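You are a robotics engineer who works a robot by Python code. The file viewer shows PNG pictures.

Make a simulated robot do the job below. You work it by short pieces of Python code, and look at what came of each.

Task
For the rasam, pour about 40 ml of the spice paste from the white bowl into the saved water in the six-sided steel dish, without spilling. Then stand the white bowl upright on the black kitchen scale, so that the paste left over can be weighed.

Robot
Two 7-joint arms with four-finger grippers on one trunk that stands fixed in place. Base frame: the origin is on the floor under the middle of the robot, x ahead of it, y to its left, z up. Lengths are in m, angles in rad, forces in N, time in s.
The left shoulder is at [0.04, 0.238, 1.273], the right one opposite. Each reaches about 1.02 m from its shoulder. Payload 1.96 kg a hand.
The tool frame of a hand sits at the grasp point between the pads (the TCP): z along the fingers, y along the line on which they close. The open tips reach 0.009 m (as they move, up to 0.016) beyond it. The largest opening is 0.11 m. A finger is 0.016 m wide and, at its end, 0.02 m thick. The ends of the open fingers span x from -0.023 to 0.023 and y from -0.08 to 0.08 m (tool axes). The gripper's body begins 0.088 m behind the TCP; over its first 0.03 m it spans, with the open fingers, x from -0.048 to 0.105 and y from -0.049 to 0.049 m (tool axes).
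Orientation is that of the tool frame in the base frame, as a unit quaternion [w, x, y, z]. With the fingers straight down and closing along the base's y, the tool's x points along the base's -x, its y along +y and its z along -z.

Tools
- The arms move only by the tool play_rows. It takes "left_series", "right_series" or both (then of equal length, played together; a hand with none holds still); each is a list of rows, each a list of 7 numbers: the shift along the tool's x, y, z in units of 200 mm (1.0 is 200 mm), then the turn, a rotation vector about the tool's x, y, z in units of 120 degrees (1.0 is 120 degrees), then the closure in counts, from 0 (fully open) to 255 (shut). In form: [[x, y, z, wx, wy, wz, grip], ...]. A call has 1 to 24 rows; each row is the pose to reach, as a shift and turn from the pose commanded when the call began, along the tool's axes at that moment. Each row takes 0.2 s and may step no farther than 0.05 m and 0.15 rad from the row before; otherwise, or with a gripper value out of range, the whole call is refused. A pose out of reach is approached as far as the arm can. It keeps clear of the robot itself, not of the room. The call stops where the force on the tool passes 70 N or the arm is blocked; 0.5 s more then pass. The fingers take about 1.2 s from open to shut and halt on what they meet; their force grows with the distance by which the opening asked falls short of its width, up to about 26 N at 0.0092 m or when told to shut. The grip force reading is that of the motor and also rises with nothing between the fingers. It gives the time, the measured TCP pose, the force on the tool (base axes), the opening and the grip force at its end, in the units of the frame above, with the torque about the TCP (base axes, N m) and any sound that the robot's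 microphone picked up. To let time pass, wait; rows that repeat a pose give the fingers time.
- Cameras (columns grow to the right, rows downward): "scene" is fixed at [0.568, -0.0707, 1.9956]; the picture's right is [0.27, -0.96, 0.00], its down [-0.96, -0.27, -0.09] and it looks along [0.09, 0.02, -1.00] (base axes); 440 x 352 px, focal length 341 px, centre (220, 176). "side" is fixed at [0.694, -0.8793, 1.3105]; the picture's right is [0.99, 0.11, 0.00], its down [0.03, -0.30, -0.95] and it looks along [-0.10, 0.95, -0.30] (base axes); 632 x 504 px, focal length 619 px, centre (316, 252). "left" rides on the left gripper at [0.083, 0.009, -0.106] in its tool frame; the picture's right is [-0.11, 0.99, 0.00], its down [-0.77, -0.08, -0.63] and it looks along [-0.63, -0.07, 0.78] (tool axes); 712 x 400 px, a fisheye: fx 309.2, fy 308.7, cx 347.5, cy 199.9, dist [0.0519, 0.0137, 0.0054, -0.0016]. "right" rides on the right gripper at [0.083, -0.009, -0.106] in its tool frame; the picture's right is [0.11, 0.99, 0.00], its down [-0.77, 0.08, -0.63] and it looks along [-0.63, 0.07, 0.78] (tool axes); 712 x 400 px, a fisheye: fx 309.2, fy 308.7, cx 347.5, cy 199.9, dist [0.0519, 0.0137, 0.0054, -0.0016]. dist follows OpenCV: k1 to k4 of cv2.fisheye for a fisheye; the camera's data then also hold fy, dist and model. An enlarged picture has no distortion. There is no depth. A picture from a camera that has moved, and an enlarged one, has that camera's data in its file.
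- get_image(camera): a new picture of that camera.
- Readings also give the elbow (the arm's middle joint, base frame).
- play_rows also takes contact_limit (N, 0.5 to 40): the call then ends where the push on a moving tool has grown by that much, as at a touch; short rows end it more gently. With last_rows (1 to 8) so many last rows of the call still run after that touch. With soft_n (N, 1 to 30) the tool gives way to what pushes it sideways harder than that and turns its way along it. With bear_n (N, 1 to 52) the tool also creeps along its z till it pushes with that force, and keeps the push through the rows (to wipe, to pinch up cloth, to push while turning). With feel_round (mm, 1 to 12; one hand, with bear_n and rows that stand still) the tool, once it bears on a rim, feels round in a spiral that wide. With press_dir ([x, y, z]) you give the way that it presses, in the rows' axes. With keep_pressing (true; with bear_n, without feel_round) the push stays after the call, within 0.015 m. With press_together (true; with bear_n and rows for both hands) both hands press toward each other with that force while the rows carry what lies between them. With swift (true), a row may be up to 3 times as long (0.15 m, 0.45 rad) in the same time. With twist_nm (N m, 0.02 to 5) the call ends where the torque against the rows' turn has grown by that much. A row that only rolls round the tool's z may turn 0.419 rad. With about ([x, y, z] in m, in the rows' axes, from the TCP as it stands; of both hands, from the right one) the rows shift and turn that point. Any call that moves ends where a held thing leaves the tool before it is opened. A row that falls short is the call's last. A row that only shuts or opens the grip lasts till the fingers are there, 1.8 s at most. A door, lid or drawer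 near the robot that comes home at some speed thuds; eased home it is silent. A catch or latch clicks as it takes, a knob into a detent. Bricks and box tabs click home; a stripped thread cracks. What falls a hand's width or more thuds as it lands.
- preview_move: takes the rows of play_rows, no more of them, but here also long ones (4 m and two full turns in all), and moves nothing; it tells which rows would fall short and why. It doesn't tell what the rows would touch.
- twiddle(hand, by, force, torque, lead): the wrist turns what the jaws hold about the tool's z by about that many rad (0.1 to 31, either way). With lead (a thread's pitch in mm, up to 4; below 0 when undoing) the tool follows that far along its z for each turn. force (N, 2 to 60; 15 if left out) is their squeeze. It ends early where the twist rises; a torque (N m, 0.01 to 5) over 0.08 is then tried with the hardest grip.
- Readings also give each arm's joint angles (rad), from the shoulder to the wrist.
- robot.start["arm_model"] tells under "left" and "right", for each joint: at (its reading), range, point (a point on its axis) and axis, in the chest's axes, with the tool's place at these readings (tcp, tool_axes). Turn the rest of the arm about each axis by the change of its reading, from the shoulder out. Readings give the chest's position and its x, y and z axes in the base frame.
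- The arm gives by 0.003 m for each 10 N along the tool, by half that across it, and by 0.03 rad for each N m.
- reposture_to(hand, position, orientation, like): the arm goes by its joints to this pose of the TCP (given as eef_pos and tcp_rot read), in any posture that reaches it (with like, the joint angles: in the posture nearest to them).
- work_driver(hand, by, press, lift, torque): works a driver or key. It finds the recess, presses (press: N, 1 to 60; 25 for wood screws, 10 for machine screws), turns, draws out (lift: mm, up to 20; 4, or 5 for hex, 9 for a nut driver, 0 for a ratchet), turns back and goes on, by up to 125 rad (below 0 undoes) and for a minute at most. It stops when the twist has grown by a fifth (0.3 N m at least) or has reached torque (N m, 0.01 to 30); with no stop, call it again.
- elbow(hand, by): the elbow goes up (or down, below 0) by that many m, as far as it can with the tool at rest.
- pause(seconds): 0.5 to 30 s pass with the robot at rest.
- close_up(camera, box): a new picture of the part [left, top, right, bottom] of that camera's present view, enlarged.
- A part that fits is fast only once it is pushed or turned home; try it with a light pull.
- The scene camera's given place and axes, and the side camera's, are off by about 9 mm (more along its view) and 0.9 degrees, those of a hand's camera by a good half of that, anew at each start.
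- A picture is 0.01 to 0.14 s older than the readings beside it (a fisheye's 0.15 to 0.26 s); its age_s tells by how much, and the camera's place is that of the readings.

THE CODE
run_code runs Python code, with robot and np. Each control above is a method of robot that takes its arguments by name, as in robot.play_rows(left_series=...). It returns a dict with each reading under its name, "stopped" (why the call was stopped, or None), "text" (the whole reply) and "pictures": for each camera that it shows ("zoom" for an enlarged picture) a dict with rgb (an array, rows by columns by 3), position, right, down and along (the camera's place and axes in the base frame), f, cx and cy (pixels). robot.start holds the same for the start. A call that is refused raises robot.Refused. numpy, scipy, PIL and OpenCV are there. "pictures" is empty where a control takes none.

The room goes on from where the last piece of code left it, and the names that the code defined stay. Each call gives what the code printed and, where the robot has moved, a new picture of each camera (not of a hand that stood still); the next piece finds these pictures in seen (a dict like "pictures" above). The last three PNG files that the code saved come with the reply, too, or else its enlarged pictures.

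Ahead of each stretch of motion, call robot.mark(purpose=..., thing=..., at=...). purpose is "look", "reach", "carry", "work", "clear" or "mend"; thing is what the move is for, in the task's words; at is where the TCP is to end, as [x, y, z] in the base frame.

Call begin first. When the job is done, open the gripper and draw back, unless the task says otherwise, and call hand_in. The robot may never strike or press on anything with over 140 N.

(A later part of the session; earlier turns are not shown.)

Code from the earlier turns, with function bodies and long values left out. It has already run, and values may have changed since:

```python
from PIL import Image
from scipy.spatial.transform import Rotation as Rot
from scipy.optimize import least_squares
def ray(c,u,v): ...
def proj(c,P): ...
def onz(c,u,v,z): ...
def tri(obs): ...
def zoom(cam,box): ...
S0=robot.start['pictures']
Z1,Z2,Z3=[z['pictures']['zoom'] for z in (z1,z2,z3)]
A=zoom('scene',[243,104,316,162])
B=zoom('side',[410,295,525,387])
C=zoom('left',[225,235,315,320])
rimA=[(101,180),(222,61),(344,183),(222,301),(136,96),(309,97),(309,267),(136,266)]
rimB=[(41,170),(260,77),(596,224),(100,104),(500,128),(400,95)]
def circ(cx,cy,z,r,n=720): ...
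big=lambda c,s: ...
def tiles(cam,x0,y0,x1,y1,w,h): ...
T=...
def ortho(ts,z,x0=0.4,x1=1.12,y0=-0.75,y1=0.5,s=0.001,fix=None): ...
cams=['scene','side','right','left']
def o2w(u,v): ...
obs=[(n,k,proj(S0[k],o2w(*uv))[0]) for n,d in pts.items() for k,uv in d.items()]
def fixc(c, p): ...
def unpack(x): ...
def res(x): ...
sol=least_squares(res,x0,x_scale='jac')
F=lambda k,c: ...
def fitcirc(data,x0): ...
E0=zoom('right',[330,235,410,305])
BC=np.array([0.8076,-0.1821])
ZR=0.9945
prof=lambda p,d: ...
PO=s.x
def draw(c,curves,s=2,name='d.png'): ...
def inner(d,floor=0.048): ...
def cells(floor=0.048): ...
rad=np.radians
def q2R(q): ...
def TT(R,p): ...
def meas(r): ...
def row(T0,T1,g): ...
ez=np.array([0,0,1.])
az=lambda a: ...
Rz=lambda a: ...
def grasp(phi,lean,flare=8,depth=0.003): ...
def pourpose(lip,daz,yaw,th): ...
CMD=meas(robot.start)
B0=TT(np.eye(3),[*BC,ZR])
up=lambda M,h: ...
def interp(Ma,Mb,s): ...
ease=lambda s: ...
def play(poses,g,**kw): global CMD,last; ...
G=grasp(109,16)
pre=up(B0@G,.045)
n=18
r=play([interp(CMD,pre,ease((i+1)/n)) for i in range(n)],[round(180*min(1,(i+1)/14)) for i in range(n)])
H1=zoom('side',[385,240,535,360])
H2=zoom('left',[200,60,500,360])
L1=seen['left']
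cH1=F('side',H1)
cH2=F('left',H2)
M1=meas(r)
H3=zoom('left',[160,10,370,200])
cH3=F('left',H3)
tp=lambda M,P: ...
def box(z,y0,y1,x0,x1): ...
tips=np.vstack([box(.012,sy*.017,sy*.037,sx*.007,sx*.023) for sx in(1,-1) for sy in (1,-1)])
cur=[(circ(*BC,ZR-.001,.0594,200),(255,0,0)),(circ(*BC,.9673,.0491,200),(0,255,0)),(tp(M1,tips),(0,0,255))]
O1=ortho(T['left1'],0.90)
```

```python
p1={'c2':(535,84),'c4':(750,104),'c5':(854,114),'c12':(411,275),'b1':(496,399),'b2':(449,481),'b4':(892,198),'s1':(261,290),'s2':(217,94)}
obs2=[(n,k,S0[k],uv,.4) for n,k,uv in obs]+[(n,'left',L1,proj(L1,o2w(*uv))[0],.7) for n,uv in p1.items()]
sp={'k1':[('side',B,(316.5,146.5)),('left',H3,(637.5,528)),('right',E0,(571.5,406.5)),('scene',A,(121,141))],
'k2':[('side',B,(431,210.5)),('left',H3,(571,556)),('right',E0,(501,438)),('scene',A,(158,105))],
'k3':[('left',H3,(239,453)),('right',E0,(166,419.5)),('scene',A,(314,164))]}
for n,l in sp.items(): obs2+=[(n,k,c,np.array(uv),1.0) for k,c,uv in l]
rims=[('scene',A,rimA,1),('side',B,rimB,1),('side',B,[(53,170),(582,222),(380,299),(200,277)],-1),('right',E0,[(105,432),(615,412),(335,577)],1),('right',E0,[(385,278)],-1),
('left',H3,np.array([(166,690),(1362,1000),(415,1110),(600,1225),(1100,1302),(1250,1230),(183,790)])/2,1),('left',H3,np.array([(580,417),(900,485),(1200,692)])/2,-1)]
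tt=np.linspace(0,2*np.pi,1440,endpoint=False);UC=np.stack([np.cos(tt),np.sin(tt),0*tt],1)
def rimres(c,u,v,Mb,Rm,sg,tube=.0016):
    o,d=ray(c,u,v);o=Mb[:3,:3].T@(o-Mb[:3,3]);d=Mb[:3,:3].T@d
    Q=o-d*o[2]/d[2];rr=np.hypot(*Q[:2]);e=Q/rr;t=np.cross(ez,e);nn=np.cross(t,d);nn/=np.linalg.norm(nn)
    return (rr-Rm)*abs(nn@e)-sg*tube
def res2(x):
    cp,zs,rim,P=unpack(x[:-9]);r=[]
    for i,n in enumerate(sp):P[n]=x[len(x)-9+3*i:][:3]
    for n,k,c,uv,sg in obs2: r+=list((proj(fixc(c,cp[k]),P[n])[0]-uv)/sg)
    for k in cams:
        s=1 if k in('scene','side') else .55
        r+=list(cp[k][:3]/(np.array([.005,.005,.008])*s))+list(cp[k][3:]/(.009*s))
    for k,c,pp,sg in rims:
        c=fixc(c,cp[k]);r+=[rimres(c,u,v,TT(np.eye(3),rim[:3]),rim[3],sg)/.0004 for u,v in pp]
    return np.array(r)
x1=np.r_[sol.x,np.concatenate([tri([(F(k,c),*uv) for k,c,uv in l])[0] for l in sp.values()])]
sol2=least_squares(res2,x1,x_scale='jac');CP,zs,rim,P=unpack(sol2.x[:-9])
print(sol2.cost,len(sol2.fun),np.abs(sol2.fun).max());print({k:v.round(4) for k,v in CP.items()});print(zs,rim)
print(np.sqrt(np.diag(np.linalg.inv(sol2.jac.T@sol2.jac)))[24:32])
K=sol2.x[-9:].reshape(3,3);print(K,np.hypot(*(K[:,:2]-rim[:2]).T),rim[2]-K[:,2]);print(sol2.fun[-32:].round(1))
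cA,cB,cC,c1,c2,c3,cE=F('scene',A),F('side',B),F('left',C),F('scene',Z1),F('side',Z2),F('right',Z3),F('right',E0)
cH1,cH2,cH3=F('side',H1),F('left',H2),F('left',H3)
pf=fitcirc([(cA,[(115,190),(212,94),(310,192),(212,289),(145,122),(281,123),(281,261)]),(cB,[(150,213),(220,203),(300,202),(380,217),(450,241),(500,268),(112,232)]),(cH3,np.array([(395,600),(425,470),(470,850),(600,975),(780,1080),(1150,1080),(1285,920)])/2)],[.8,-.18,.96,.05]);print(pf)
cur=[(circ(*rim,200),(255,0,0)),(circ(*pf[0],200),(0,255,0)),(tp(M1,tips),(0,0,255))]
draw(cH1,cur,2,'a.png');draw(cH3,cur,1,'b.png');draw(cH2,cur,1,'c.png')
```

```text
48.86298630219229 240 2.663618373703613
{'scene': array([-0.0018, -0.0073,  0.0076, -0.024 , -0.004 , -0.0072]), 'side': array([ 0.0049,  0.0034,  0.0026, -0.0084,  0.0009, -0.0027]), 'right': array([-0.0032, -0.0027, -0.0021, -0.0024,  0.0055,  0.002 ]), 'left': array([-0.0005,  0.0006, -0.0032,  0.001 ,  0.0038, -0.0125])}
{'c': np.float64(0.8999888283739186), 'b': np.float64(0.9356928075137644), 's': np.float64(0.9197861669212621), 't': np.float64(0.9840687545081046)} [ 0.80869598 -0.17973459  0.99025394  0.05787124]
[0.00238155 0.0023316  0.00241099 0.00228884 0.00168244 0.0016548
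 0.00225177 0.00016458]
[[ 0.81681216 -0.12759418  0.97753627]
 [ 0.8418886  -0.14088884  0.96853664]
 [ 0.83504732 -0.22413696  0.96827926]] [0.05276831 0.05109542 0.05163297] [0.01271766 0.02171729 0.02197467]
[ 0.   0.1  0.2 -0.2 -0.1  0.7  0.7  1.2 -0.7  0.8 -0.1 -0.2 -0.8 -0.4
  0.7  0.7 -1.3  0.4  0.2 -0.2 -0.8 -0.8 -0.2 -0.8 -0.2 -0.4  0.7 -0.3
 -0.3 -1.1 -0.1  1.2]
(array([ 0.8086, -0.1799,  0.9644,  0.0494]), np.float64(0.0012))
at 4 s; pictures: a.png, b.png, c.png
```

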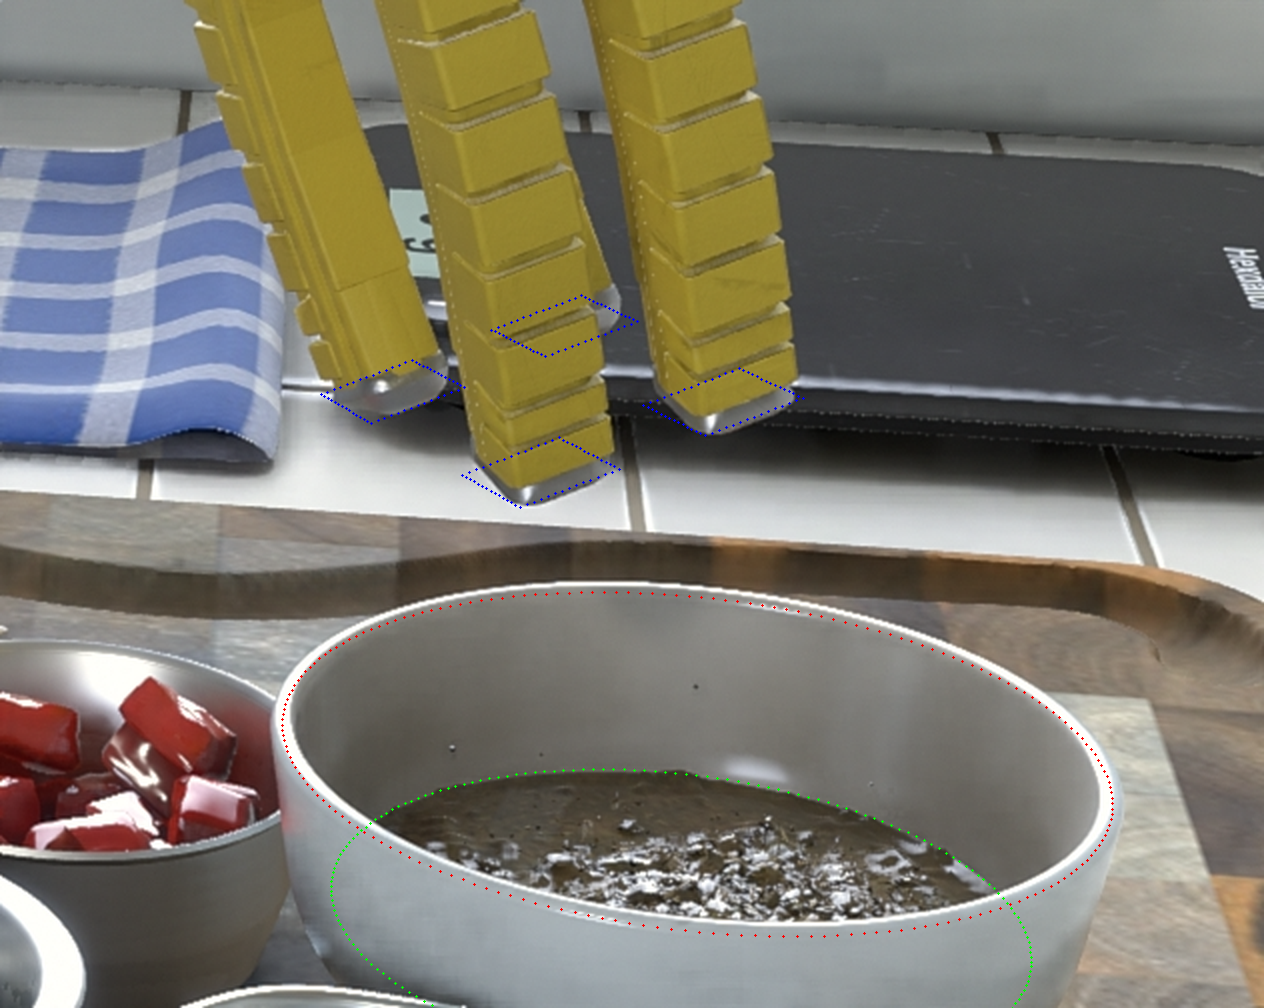

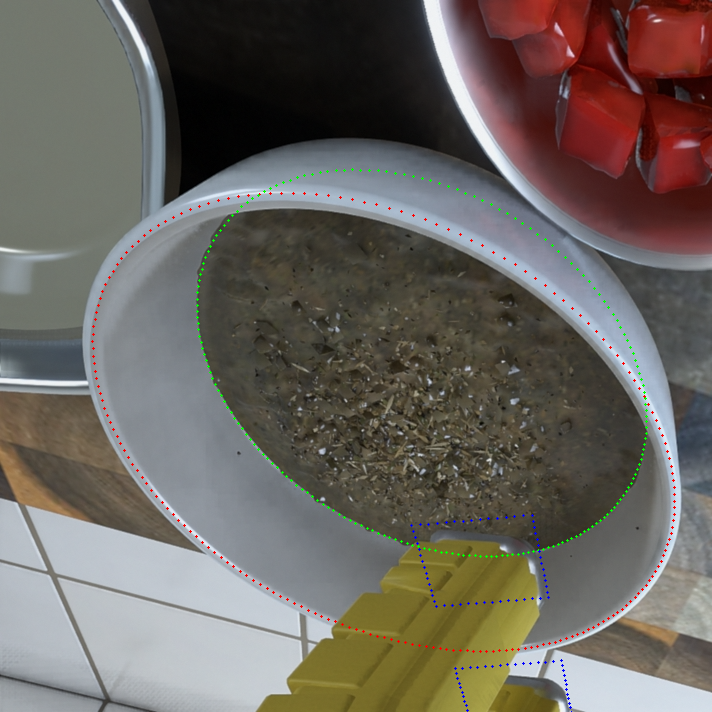

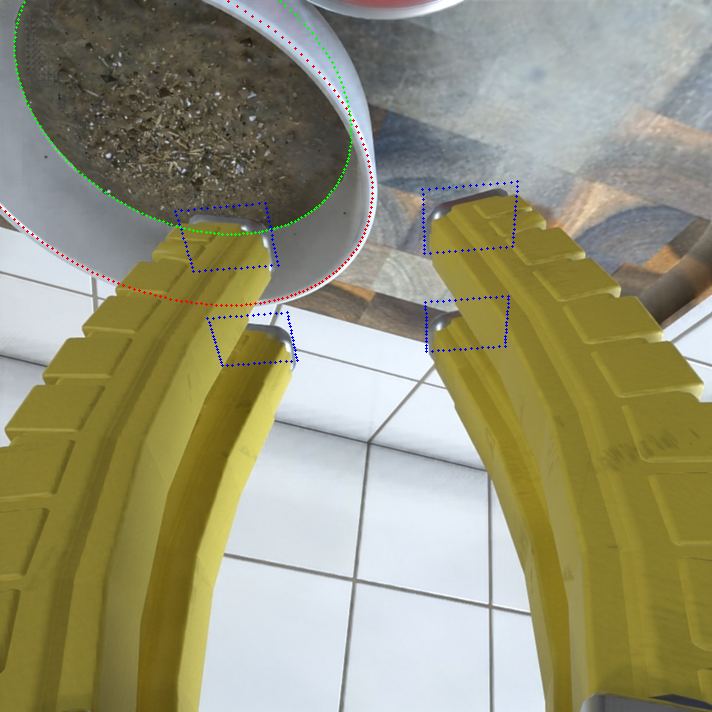

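```python
BC=rim[:2].copy();ZR=rim[2]+.0016;RM=rim[3];B0=TT(np.eye(3),[*BC,ZR]);KB=K-B0[:3,3]
G=grasp(109,15,flare=10);G[:3,3]=az(109)*.0537-az(199)*.001-ez*.010
Mg=B0@G@TT(np.eye(3),[0,.001,-.0017])
n=6
robot.mark(purpose='reach',thing='white bowl',at=(B0@G)[:3,3].tolist())
r=play([interp(CMD,Mg,ease((i+1)/n)) for i in range(n)],[180,184,188,190,190,190])
H4=zoom('side',[385,260,535,380]);H5=zoom('left',[130,40,480,330])
```

```text
time: 5.7
left_eef_pos: [0.7923, -0.1286, 0.983]
left_tcp_rot: [0.142, -0.175, 0.972, -0.063]
left_ft_force: [-0.3, 0.3, -0.5]
left_wrist_torque: [0.01, 0.0, 0.0]
left_grip_width: 0.029
left_finger_force: 3.8
left_joint angles: [1.459, -0.215, -1.552, 0.585, -2.267, 1.475, -2.374]
left_elbow: [0.4603, 0.1151, 1.2237]
right_eef_pos: [0.3806, -0.2338, 1.2597]
right_tcp_rot: [0.001, 0.046, 0.999, 0.001]
right_ft_force: [0.2, -0.4, -0.1]
right_wrist_torque: [0.02, 0.03, 0.01]
right_grip_width: 0.11
right_finger_force: 0.1
right_joint angles: [1.852, 0.866, -1.21, 2.267, -1.941, 2.386, -2.431]
right_elbow: [0.334, -0.5572, 1.3703]
left joints allow a turn about the tool's z of: [0.698, -5.411]
chest position: [-0.0003, 0.0004, 1.2734]
chest axes: [[1.0, 0.0, 0.0], [0.0, 1.0, -0.0001], [0.0, 0.0001, 1.0]]
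err [-0.0004 -0.0012  0.0006] [-0.0018  0.0006 -0.0014] None
at 6 s; pictures: scene, left, side, 076_zoom.png, 077_zoom.png
```

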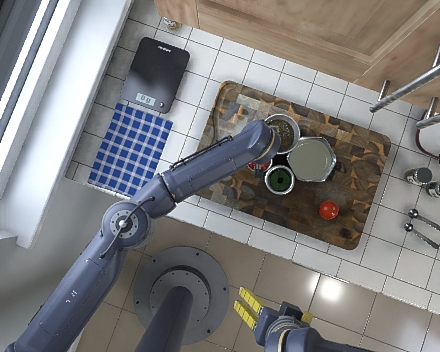

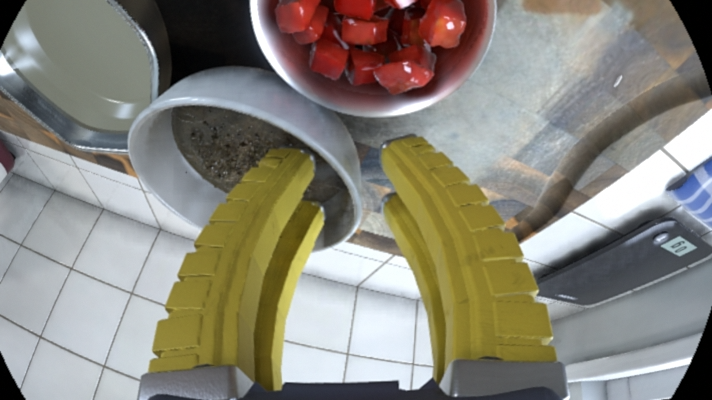

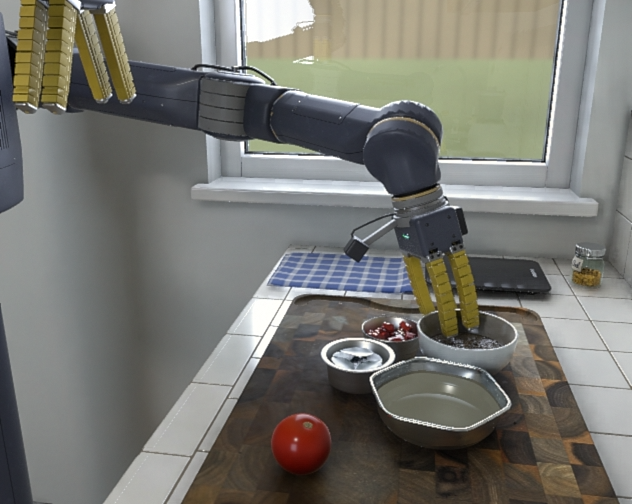

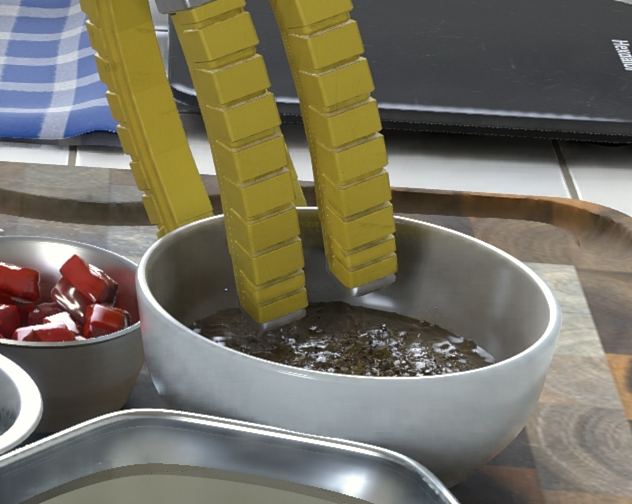

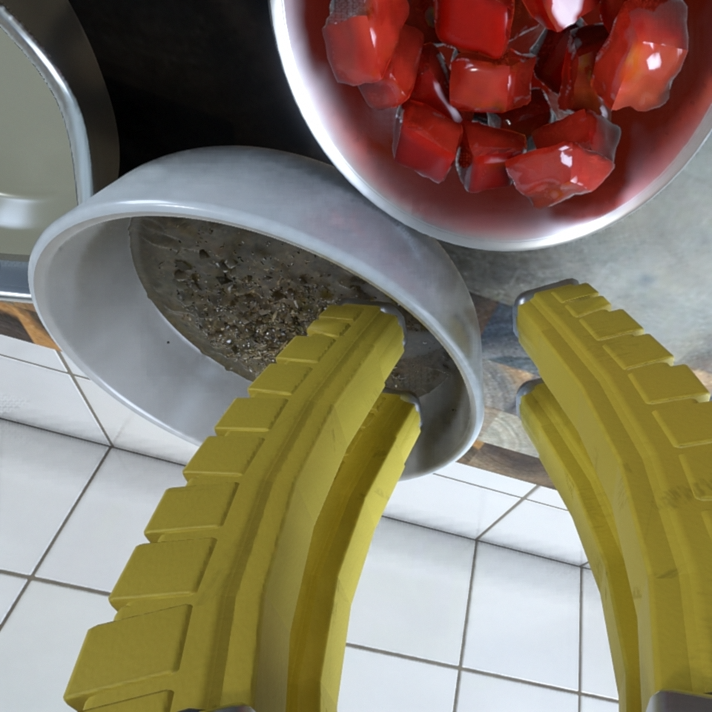

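```python
r=play([CMD],255)
H6=zoom('side',[385,260,535,380]);H7=zoom('left',[110,40,460,330])
cur=[(circ(*rim,200),(255,0,0)),(circ(*pf[0],200),(0,255,0))]
draw(F('side',H6),cur,2,'a.png');draw(F('left',H7),cur,2,'b.png')
```

```text
time: 6.7
left_eef_pos: [0.7932, -0.1278, 0.9833]
left_tcp_rot: [0.141, -0.175, 0.972, -0.063]
left_ft_force: [-0.2, 0.0, 0.5]
left_mean force: [-0.31, 0.02, -0.01]
left_wrist_torque: [-0.01, -0.01, -0.05]
left_grip_width: 0.0029
left_finger_force: 23.4
left_joint angles: [1.459, -0.215, -1.552, 0.586, -2.267, 1.475, -2.374]
left_elbow: [0.4603, 0.1151, 1.2237]
right_eef_pos: [0.3805, -0.234, 1.2596]
right_tcp_rot: [0.0, 0.046, 0.999, 0.001]
right_ft_force: [0.0, 0.0, 0.0]
right_mean force: [0.26, -0.23, 0.17]
right_wrist_torque: [0.0, -0.02, 0.02]
right_grip_width: 0.11
right_finger_force: 0.1
right_joint angles: [1.852, 0.866, -1.21, 2.267, -1.941, 2.386, -2.431]
right_elbow: [0.334, -0.5572, 1.3703]
left joints allow a turn about the tool's z of: [0.698, -5.411]
chest position: [-0.0004, 0.0003, 1.2734]
chest axes: [[1.0, 0.0, 0.0001], [0.0, 1.0, 0.0], [-0.0001, 0.0, 1.0]]
err [-0.0016 -0.0008  0.0006] [-0.0022  0.0025 -0.0016] None
at 7 s; pictures: scene, left, side, a.png, b.png
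```

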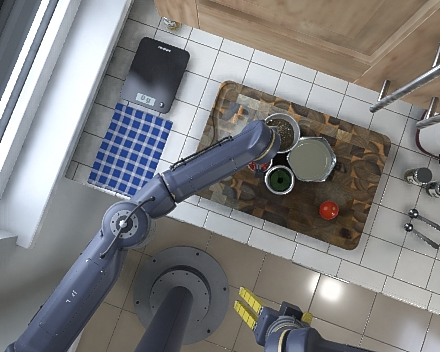

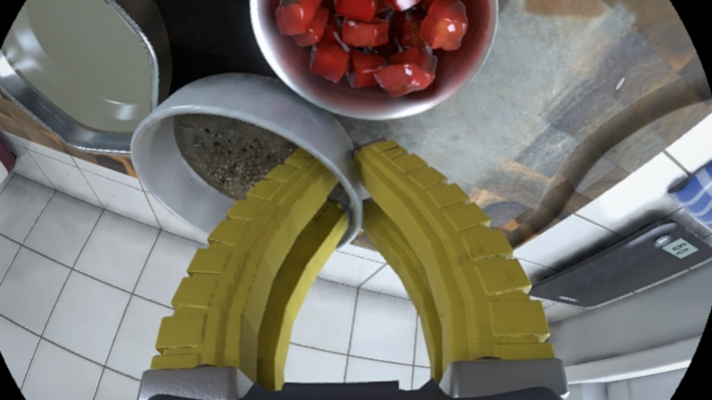

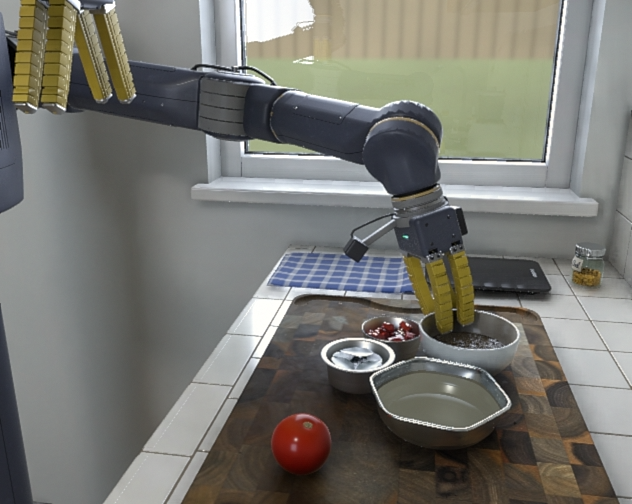

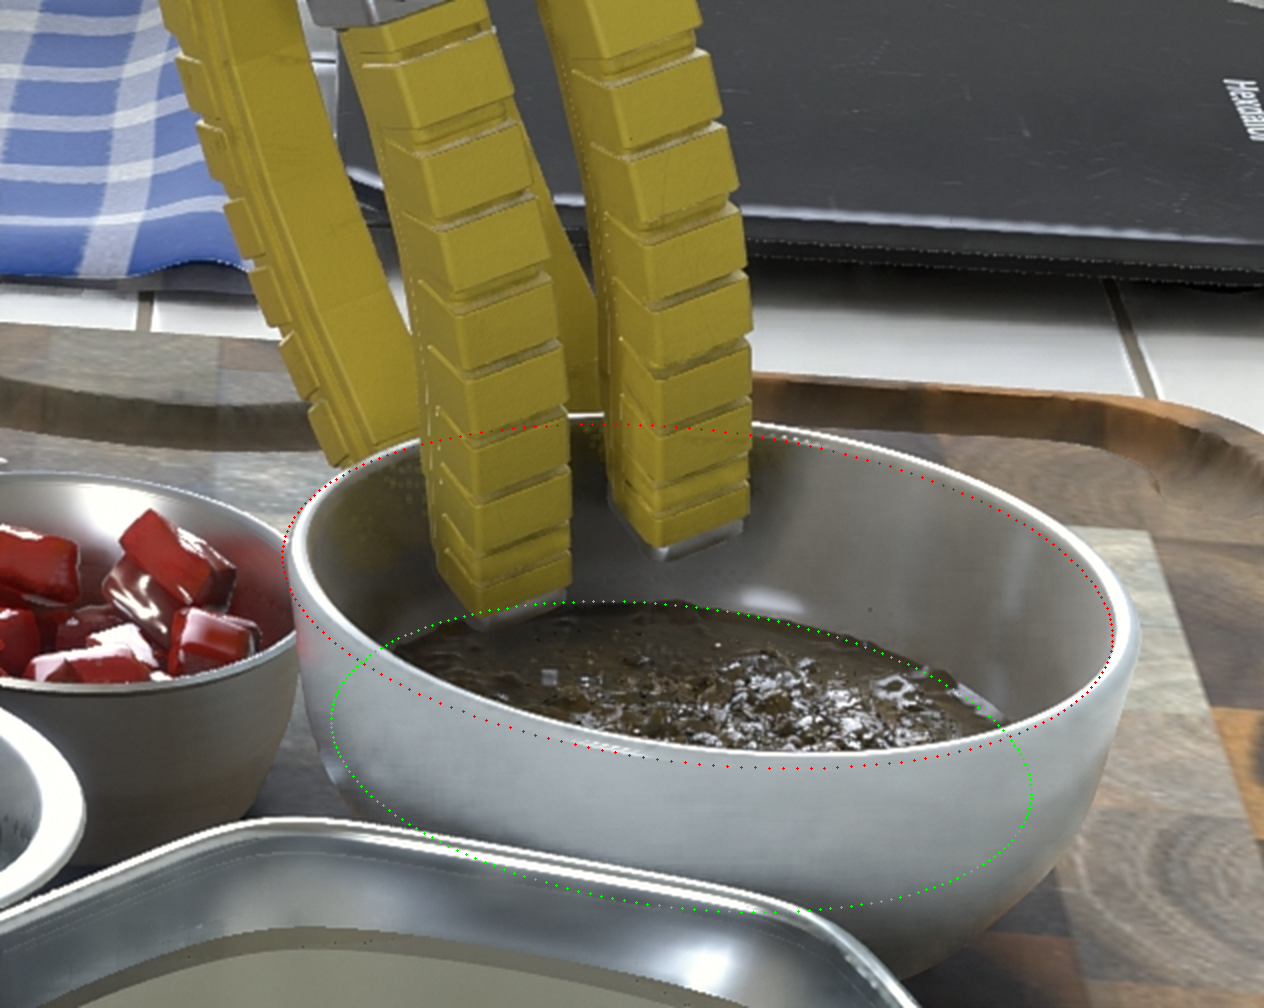

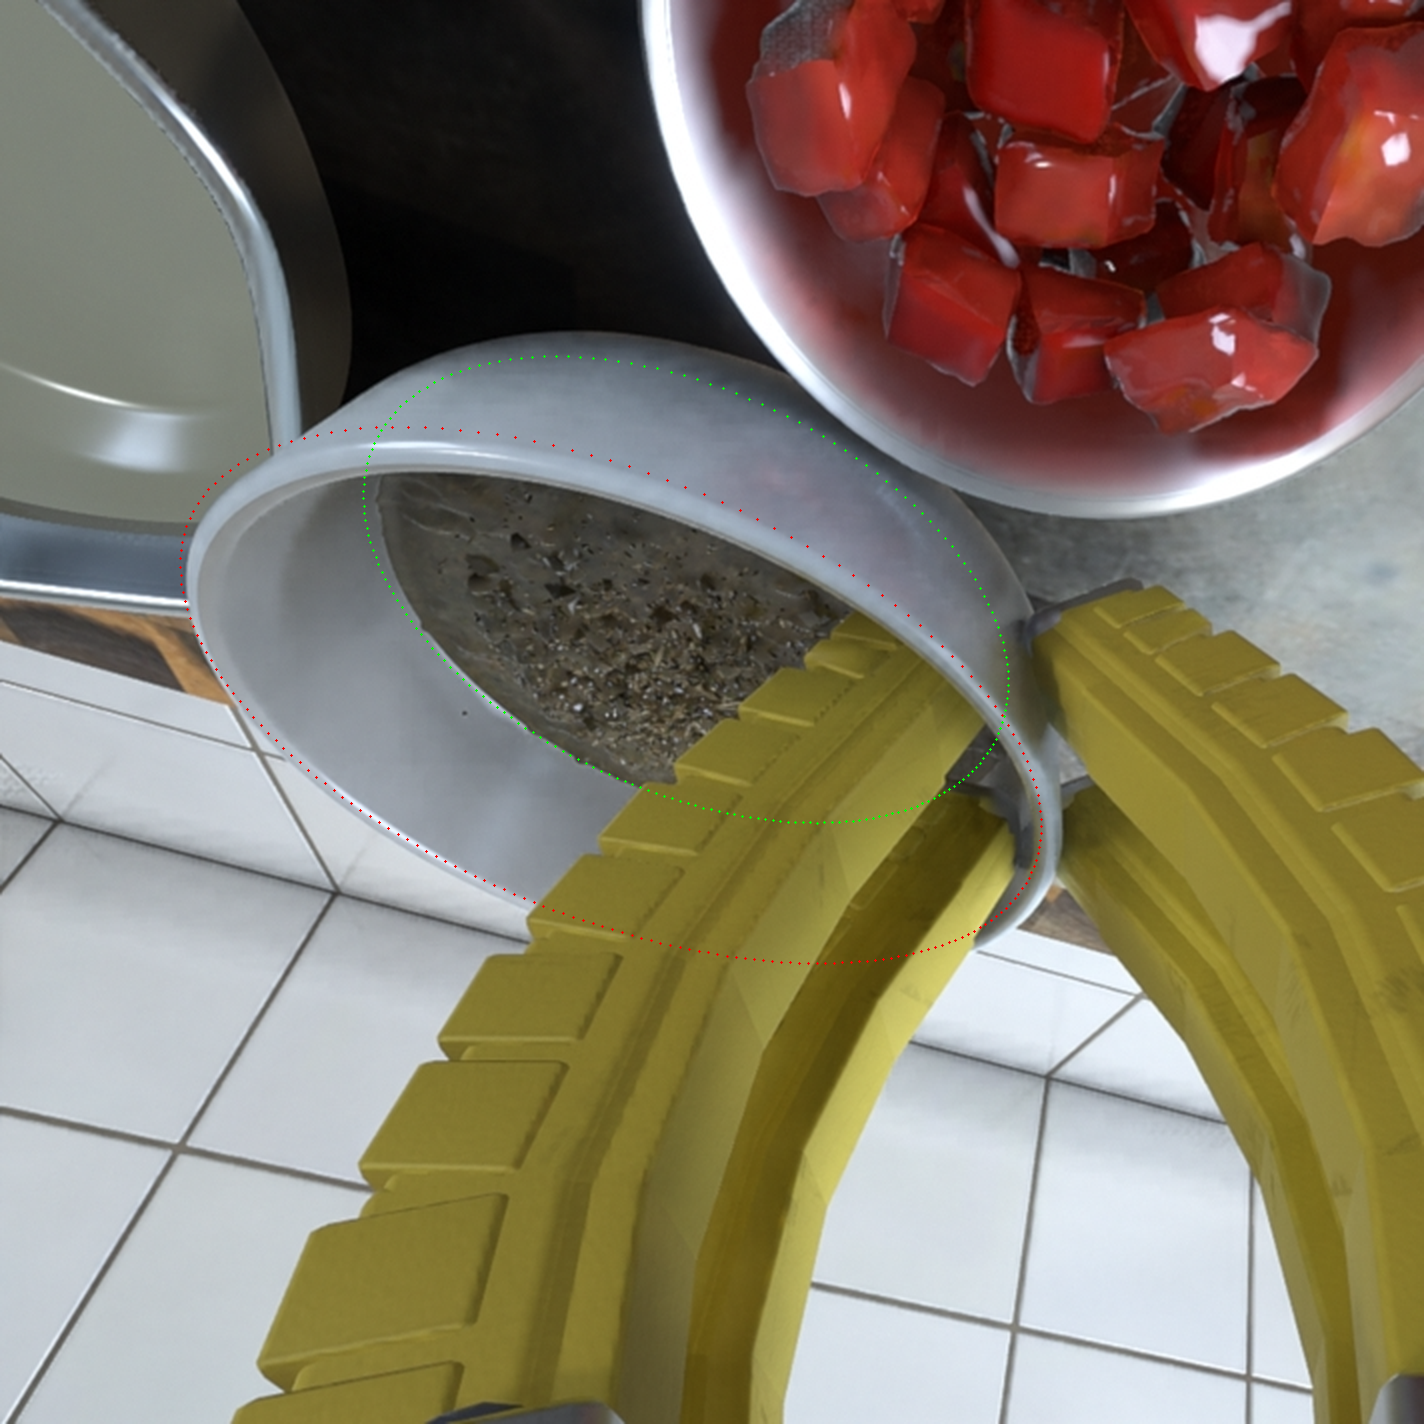

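```python
Mgrip=meas(r)
Ml=up(CMD,.018);Ml[:3,3]+=az(90)*.003
robot.mark(purpose='carry',thing='white bowl',at=Ml[:3,3].tolist())
n=4
r=play([interp(CMD,Ml,ease((i+1)/n)) for i in range(n)],255)
H8=zoom('side',[385,260,535,380]);H9=zoom('left',[110,40,460,330])
draw(F('side',H8),[],2,'a.png');draw(F('left',H9),[],2,'b.png')
```

```text
time: 7.9
left_eef_pos: [0.7915, -0.1247, 1.0013]
left_tcp_rot: [0.141, -0.175, 0.972, -0.062]
left_ft_force: [-0.2, 0.7, -1.1]
left_wrist_torque: [0.07, 0.02, 0.0]
left_grip_width: 0.0022
left_finger_force: 23.9
left_joint angles: [1.487, -0.197, -1.557, 0.623, -2.26, 1.503, -2.37]
left_elbow: [0.4663, 0.1229, 1.2385]
right_eef_pos: [0.3806, -0.234, 1.2596]
right_tcp_rot: [0.0, 0.046, 0.999, 0.001]
right_ft_force: [0.0, -0.4, 0.0]
right_wrist_torque: [-0.01, 0.03, 0.01]
right_grip_width: 0.11
right_finger_force: 0.1
right_joint angles: [1.852, 0.866, -1.208, 2.267, -1.941, 2.386, -2.431]
right_elbow: [0.334, -0.5572, 1.3703]
left joints allow a turn about the tool's z of: [0.698, -5.585]
chest position: [-0.0003, 0.0003, 1.2734]
chest axes: [[1.0, 0.0, 0.0], [0.0, 1.0, 0.0], [0.0, 0.0, 1.0]]
err [-0.0001 -0.0002  0.0001] [-0.0041  0.0021 -0.0013] None
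at 8 s; pictures: scene, left, side, a.png, b.png
```

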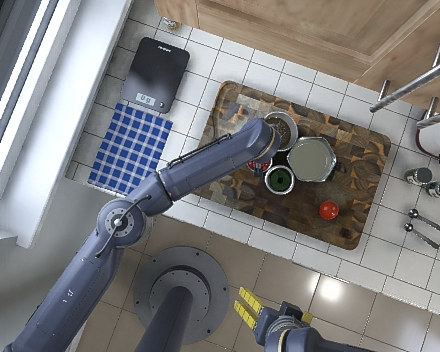

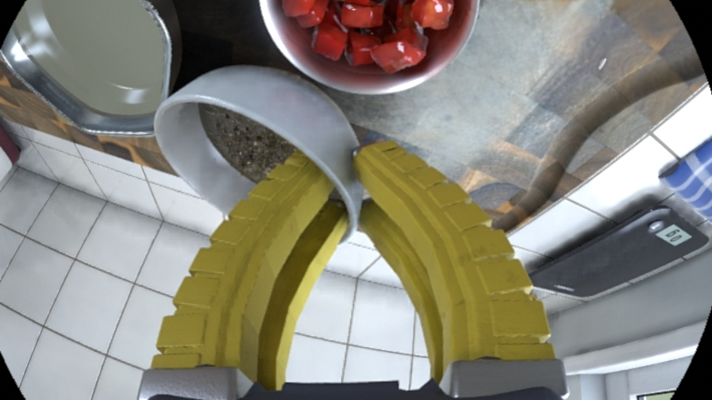

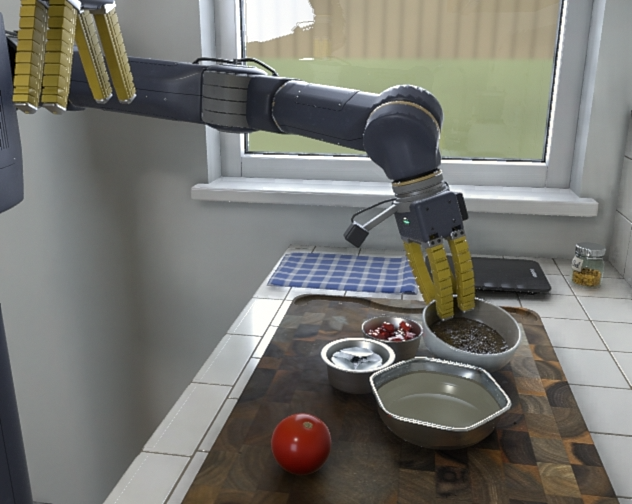

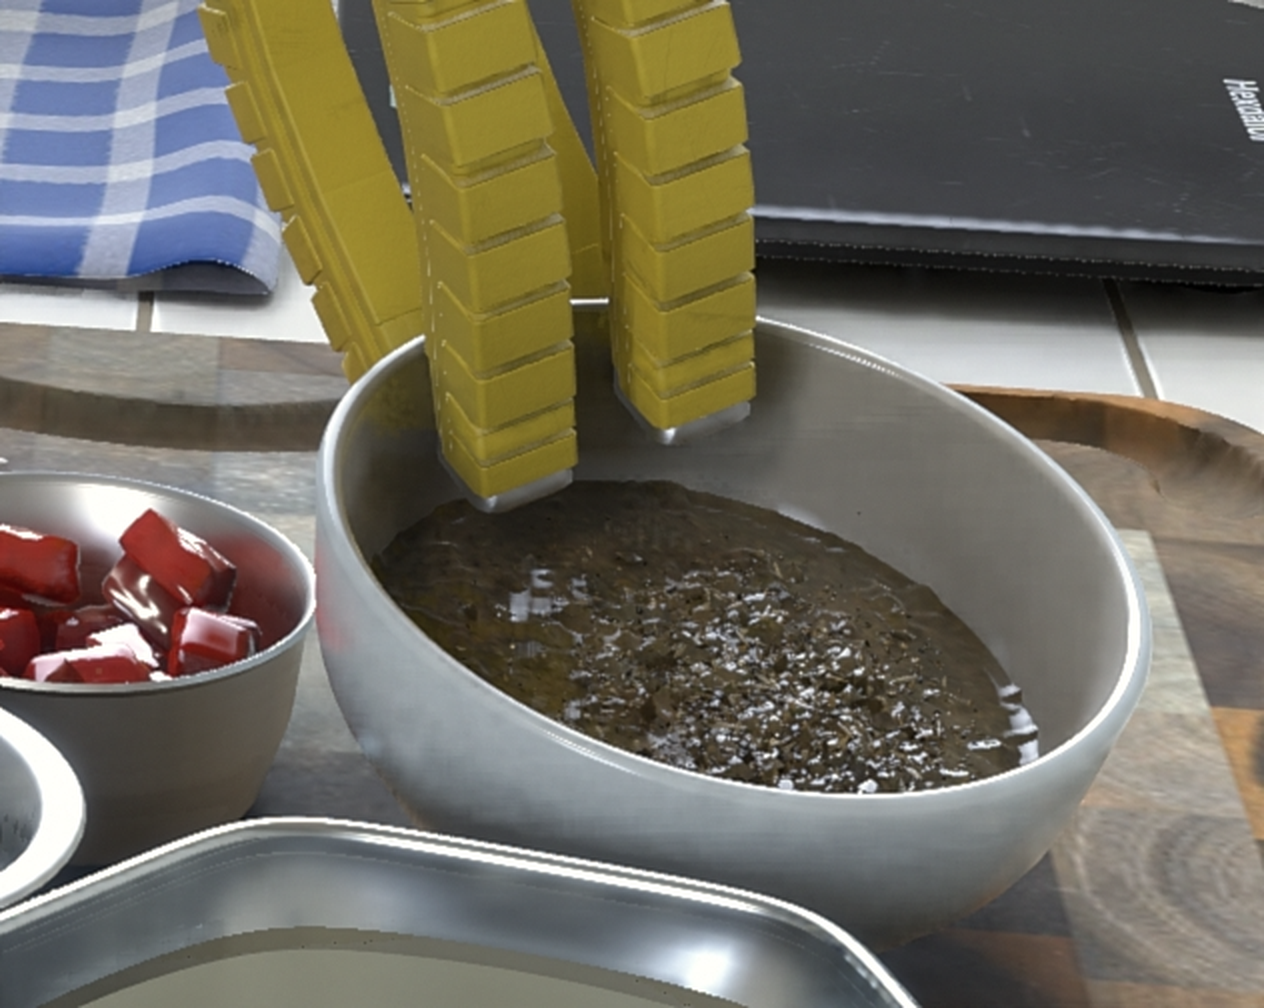

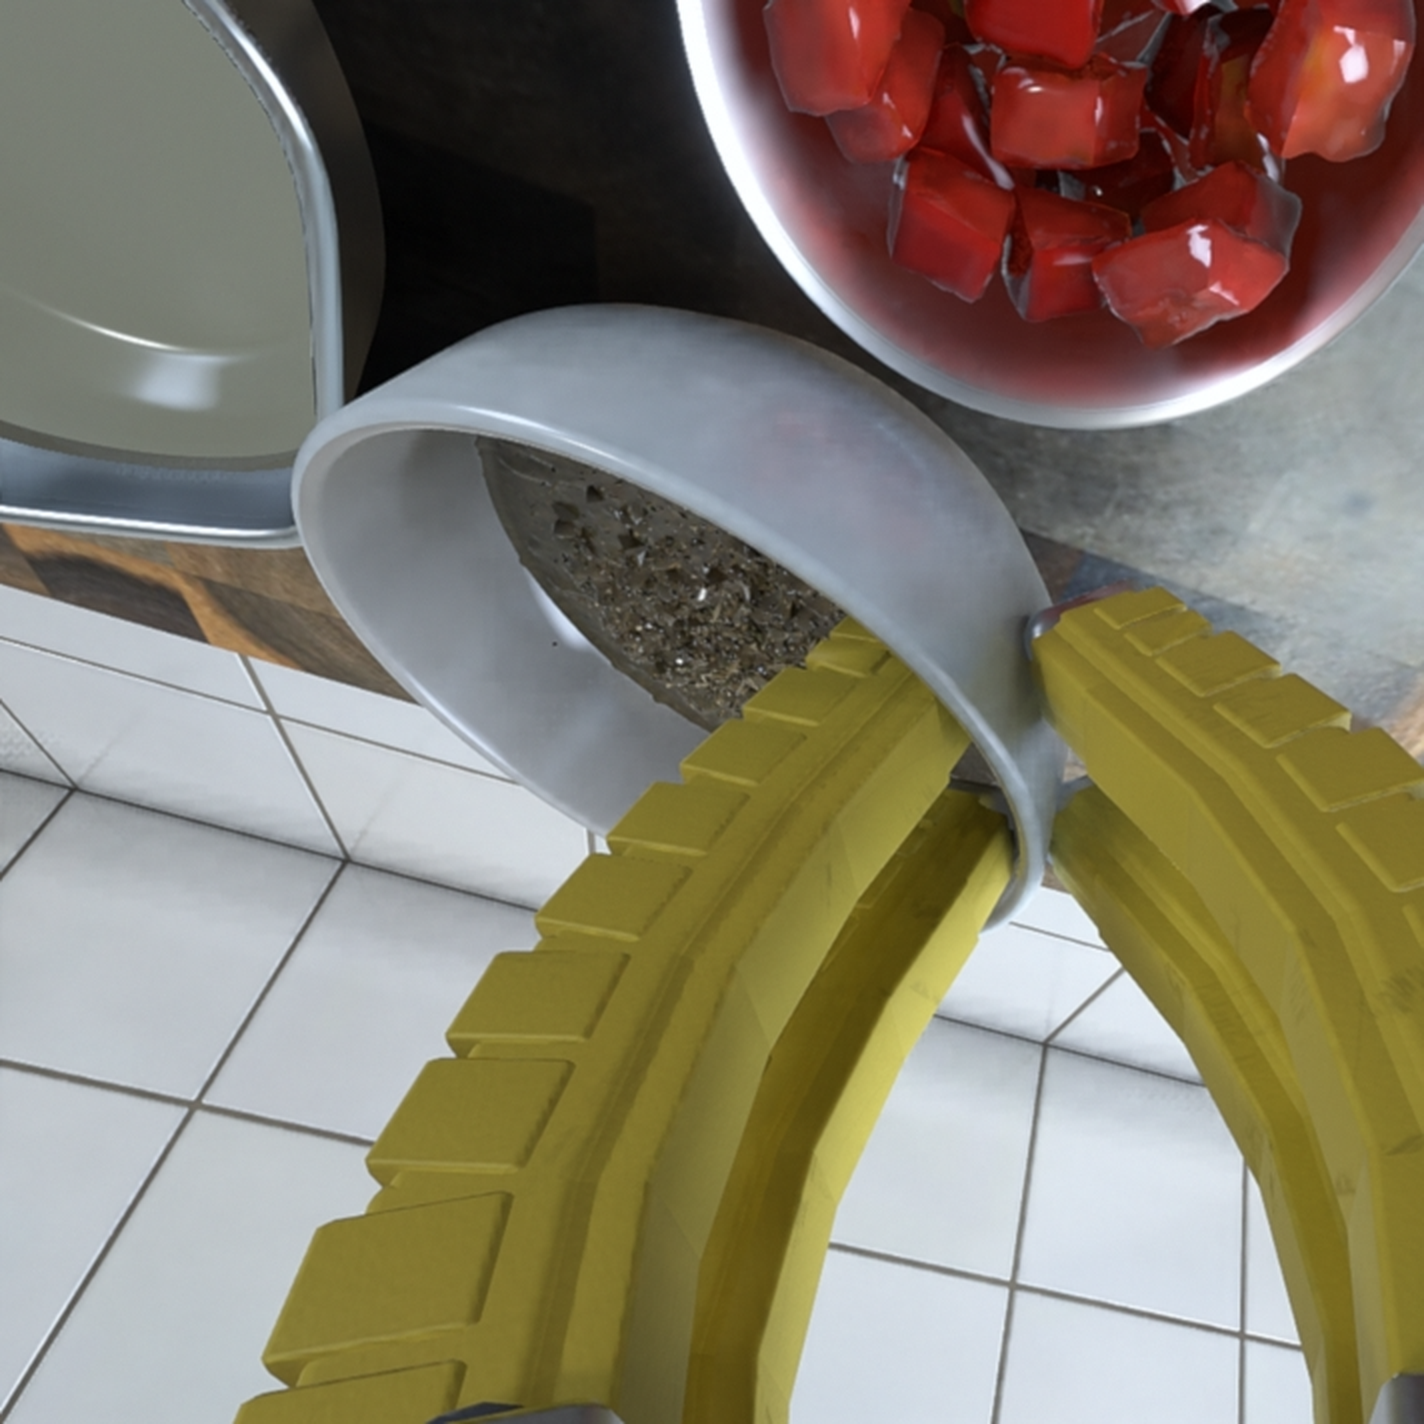

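```python
def bowlM(p):return TT(Rot.from_rotvec([p[3],p[4],0]).as_matrix(),p[:3])
def fitbowl(data,p0):
    def rs(p):
        Mb=bowlM(p)@TT(np.eye(3),[0,0,-.0016])
        return np.array([rimres(c,u,v,Mb,RM,sg) for c,pp,sg in data for u,v in pp])*1000
    s=least_squares(rs,p0);M=bowlM(s.x);nz=M[:3,2]
    print('centre',s.x[:3].round(4),'tilt',np.degrees(np.arccos(nz[2])).round(1),'toward az',np.degrees(np.arctan2(nz[1],nz[0])).round(0),'res',np.abs(s.fun).max().round(2))
    return M
SURF=np.vstack([circ(0,0,-d,prof(PO,d),72) for d in np.arange(0.001,.056,.003)])
h=lambda l:np.array(l)/2
M2=meas(r)
Bw=fitbowl([(F('side',H8),h([(316,500),(1151,630),(590,298),(900,364),(1050,460),(380,360)]),1),(F('side',H8),h([(860,792),(600,738),(430,630),(1060,742)]),-1),
 (F('left',H9),h([(291,490),(340,622),(420,708),(520,785),(600,833),(1010,918)]),1),(F('left',H9),h([(420,430),(600,468),(800,577),(950,715)]),-1)],[.81,-.18,1,0.2,0])
print('lowest',tp(Bw,SURF)[:,2].min(),'board',zs['b'])
def ontool(c,M,u,v,x):
    o,d=ray(c,u,v);o=M[:3,:3].T@(o-M[:3,3]);d=M[:3,:3].T@d;return o+d*(x-o[0])/d[0]
c=F('left',H9)
for uv,x in [((1032,645),.021),((1062,668),.021),((1200,800),.021),((1255,910),.021),((1045,720),.009),((1095,780),.009),((1215,900),.009),((950,780),.009),((820,1140),.009),((770,1050),.021),((945,705),.021)]:
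    print(uv,ontool(c,M2,uv[0]/2,uv[1]/2,x).round(4))
Rt=tp(np.linalg.inv(M2)@Bw,circ(0,0,-.0016,RM,360))
for x in (-.023,-.007,.007,.023):
    Q=Rt[Rt[:,1]>-.04];print(Q[np.abs(Q[:,0]-x).argmin()].round(4))
print('axis in tool',(np.linalg.inv(M2)@Bw)[:3,2],np.linalg.inv(G)[:3,2])
draw(F('side',H8),[(tp(Bw,circ(0,0,-.0016,RM,200)),(255,0,0)),(tp(Bw,circ(0,0,-.0274,.0494,200)),(0,255,0))],2,'a.png')
```

```text
centre [ 0.8151 -0.1755  0.9977] tilt 12.7 toward az -63.0 res 2.02
lowest 0.9379342045024416 board 0.9356928075137644
(1032, 645) [ 0.021   0.0041 -0.0057]
(1062, 668) [ 0.021   0.0076 -0.0113]
(1200, 800) [ 0.021   0.0199 -0.0364]
(1255, 910) [ 0.021   0.0224 -0.051 ]
(1045, 720) [ 0.009   0.0048 -0.0045]
(1095, 780) [ 0.009   0.0105 -0.0174]
(1215, 900) [ 0.009   0.0214 -0.0381]
(950, 780) [ 0.009  -0.0069 -0.0155]
(820, 1140) [ 0.009  -0.0155 -0.063 ]
(770, 1050) [ 0.021  -0.0169 -0.0625]
(945, 705) [ 0.021  -0.0058 -0.0171]
[-0.0234 -0.0023 -0.0001]
[-0.0074 -0.0002 -0.0059]
[ 0.0072 -0.0022 -0.0094]
[ 0.023  -0.0087 -0.0113]
axis in tool [-0.26642809 -0.38103828 -0.88533943] [-0.254887   -0.17364818 -0.95125124]
at 8 s; pictures: a.png
```

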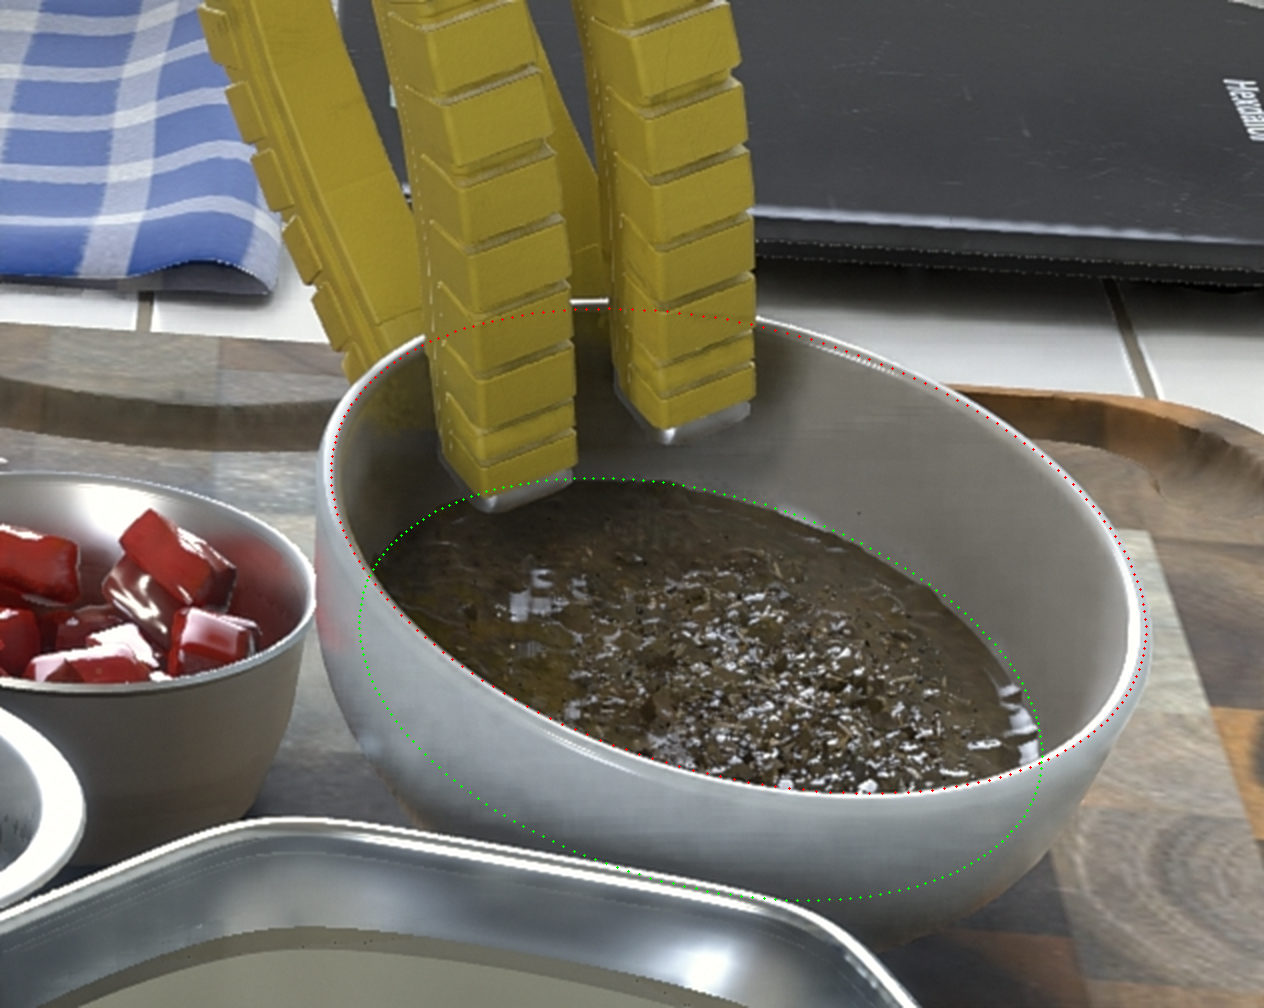

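```python
piv=TT(np.eye(3),[0,0,.003])
n=7;C0=CMD.copy()
poses=[up(C0@piv@TT(Rot.from_rotvec([rad(22)*ease((i+1)/n),0,0]).as_matrix(),[0,0,0])@np.linalg.inv(piv),.004*ease((i+1)/n)) for i in range(n)]
robot.mark(purpose='carry',thing='white bowl',at=poses[-1][:3,3].tolist())
r=play(poses,255)
H8=zoom('side',[375,250,535,378]);H9=zoom('left',[110,20,460,310])
draw(F('side',H8),[],2,'a.png');draw(F('left',H9),[],2,'b.png')
```

```text
time: 9.8
left_eef_pos: [0.7924, -0.124, 1.0044]
left_tcp_rot: [0.173, -0.144, 0.943, -0.247]
left_ft_force: [-0.4, 0.1, -3.1]
left_wrist_torque: [0.19, 0.03, 0.0]
left_grip_width: 0.0035
left_finger_force: 24.1
left_joint angles: [1.34, 0.052, -1.337, 1.03, -2.304, 1.21, -2.21]
left_elbow: [0.4744, 0.227, 1.183]
right_eef_pos: [0.3808, -0.234, 1.2596]
right_tcp_rot: [0.0, 0.046, 0.999, 0.001]
right_ft_force: [-1.0, 0.4, -0.1]
right_wrist_torque: [0.04, 0.04, -0.03]
right_grip_width: 0.11
right_finger_force: 0.1
right_joint angles: [1.852, 0.866, -1.21, 2.267, -1.941, 2.386, -2.431]
right_elbow: [0.334, -0.5572, 1.3703]
left joints allow a turn about the tool's z of: [0.873, -5.411]
chest position: [-0.0002, 0.0003, 1.2734]
chest axes: [[1.0, 0.0, -0.0001], [0.0, 1.0, 0.0], [0.0001, 0.0, 1.0]]
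err [-0.0009 -0.0004  0.0011] [-0.0026  0.0001  0.0002] None
at 10 s; pictures: scene, left, side, a.png, b.png
```

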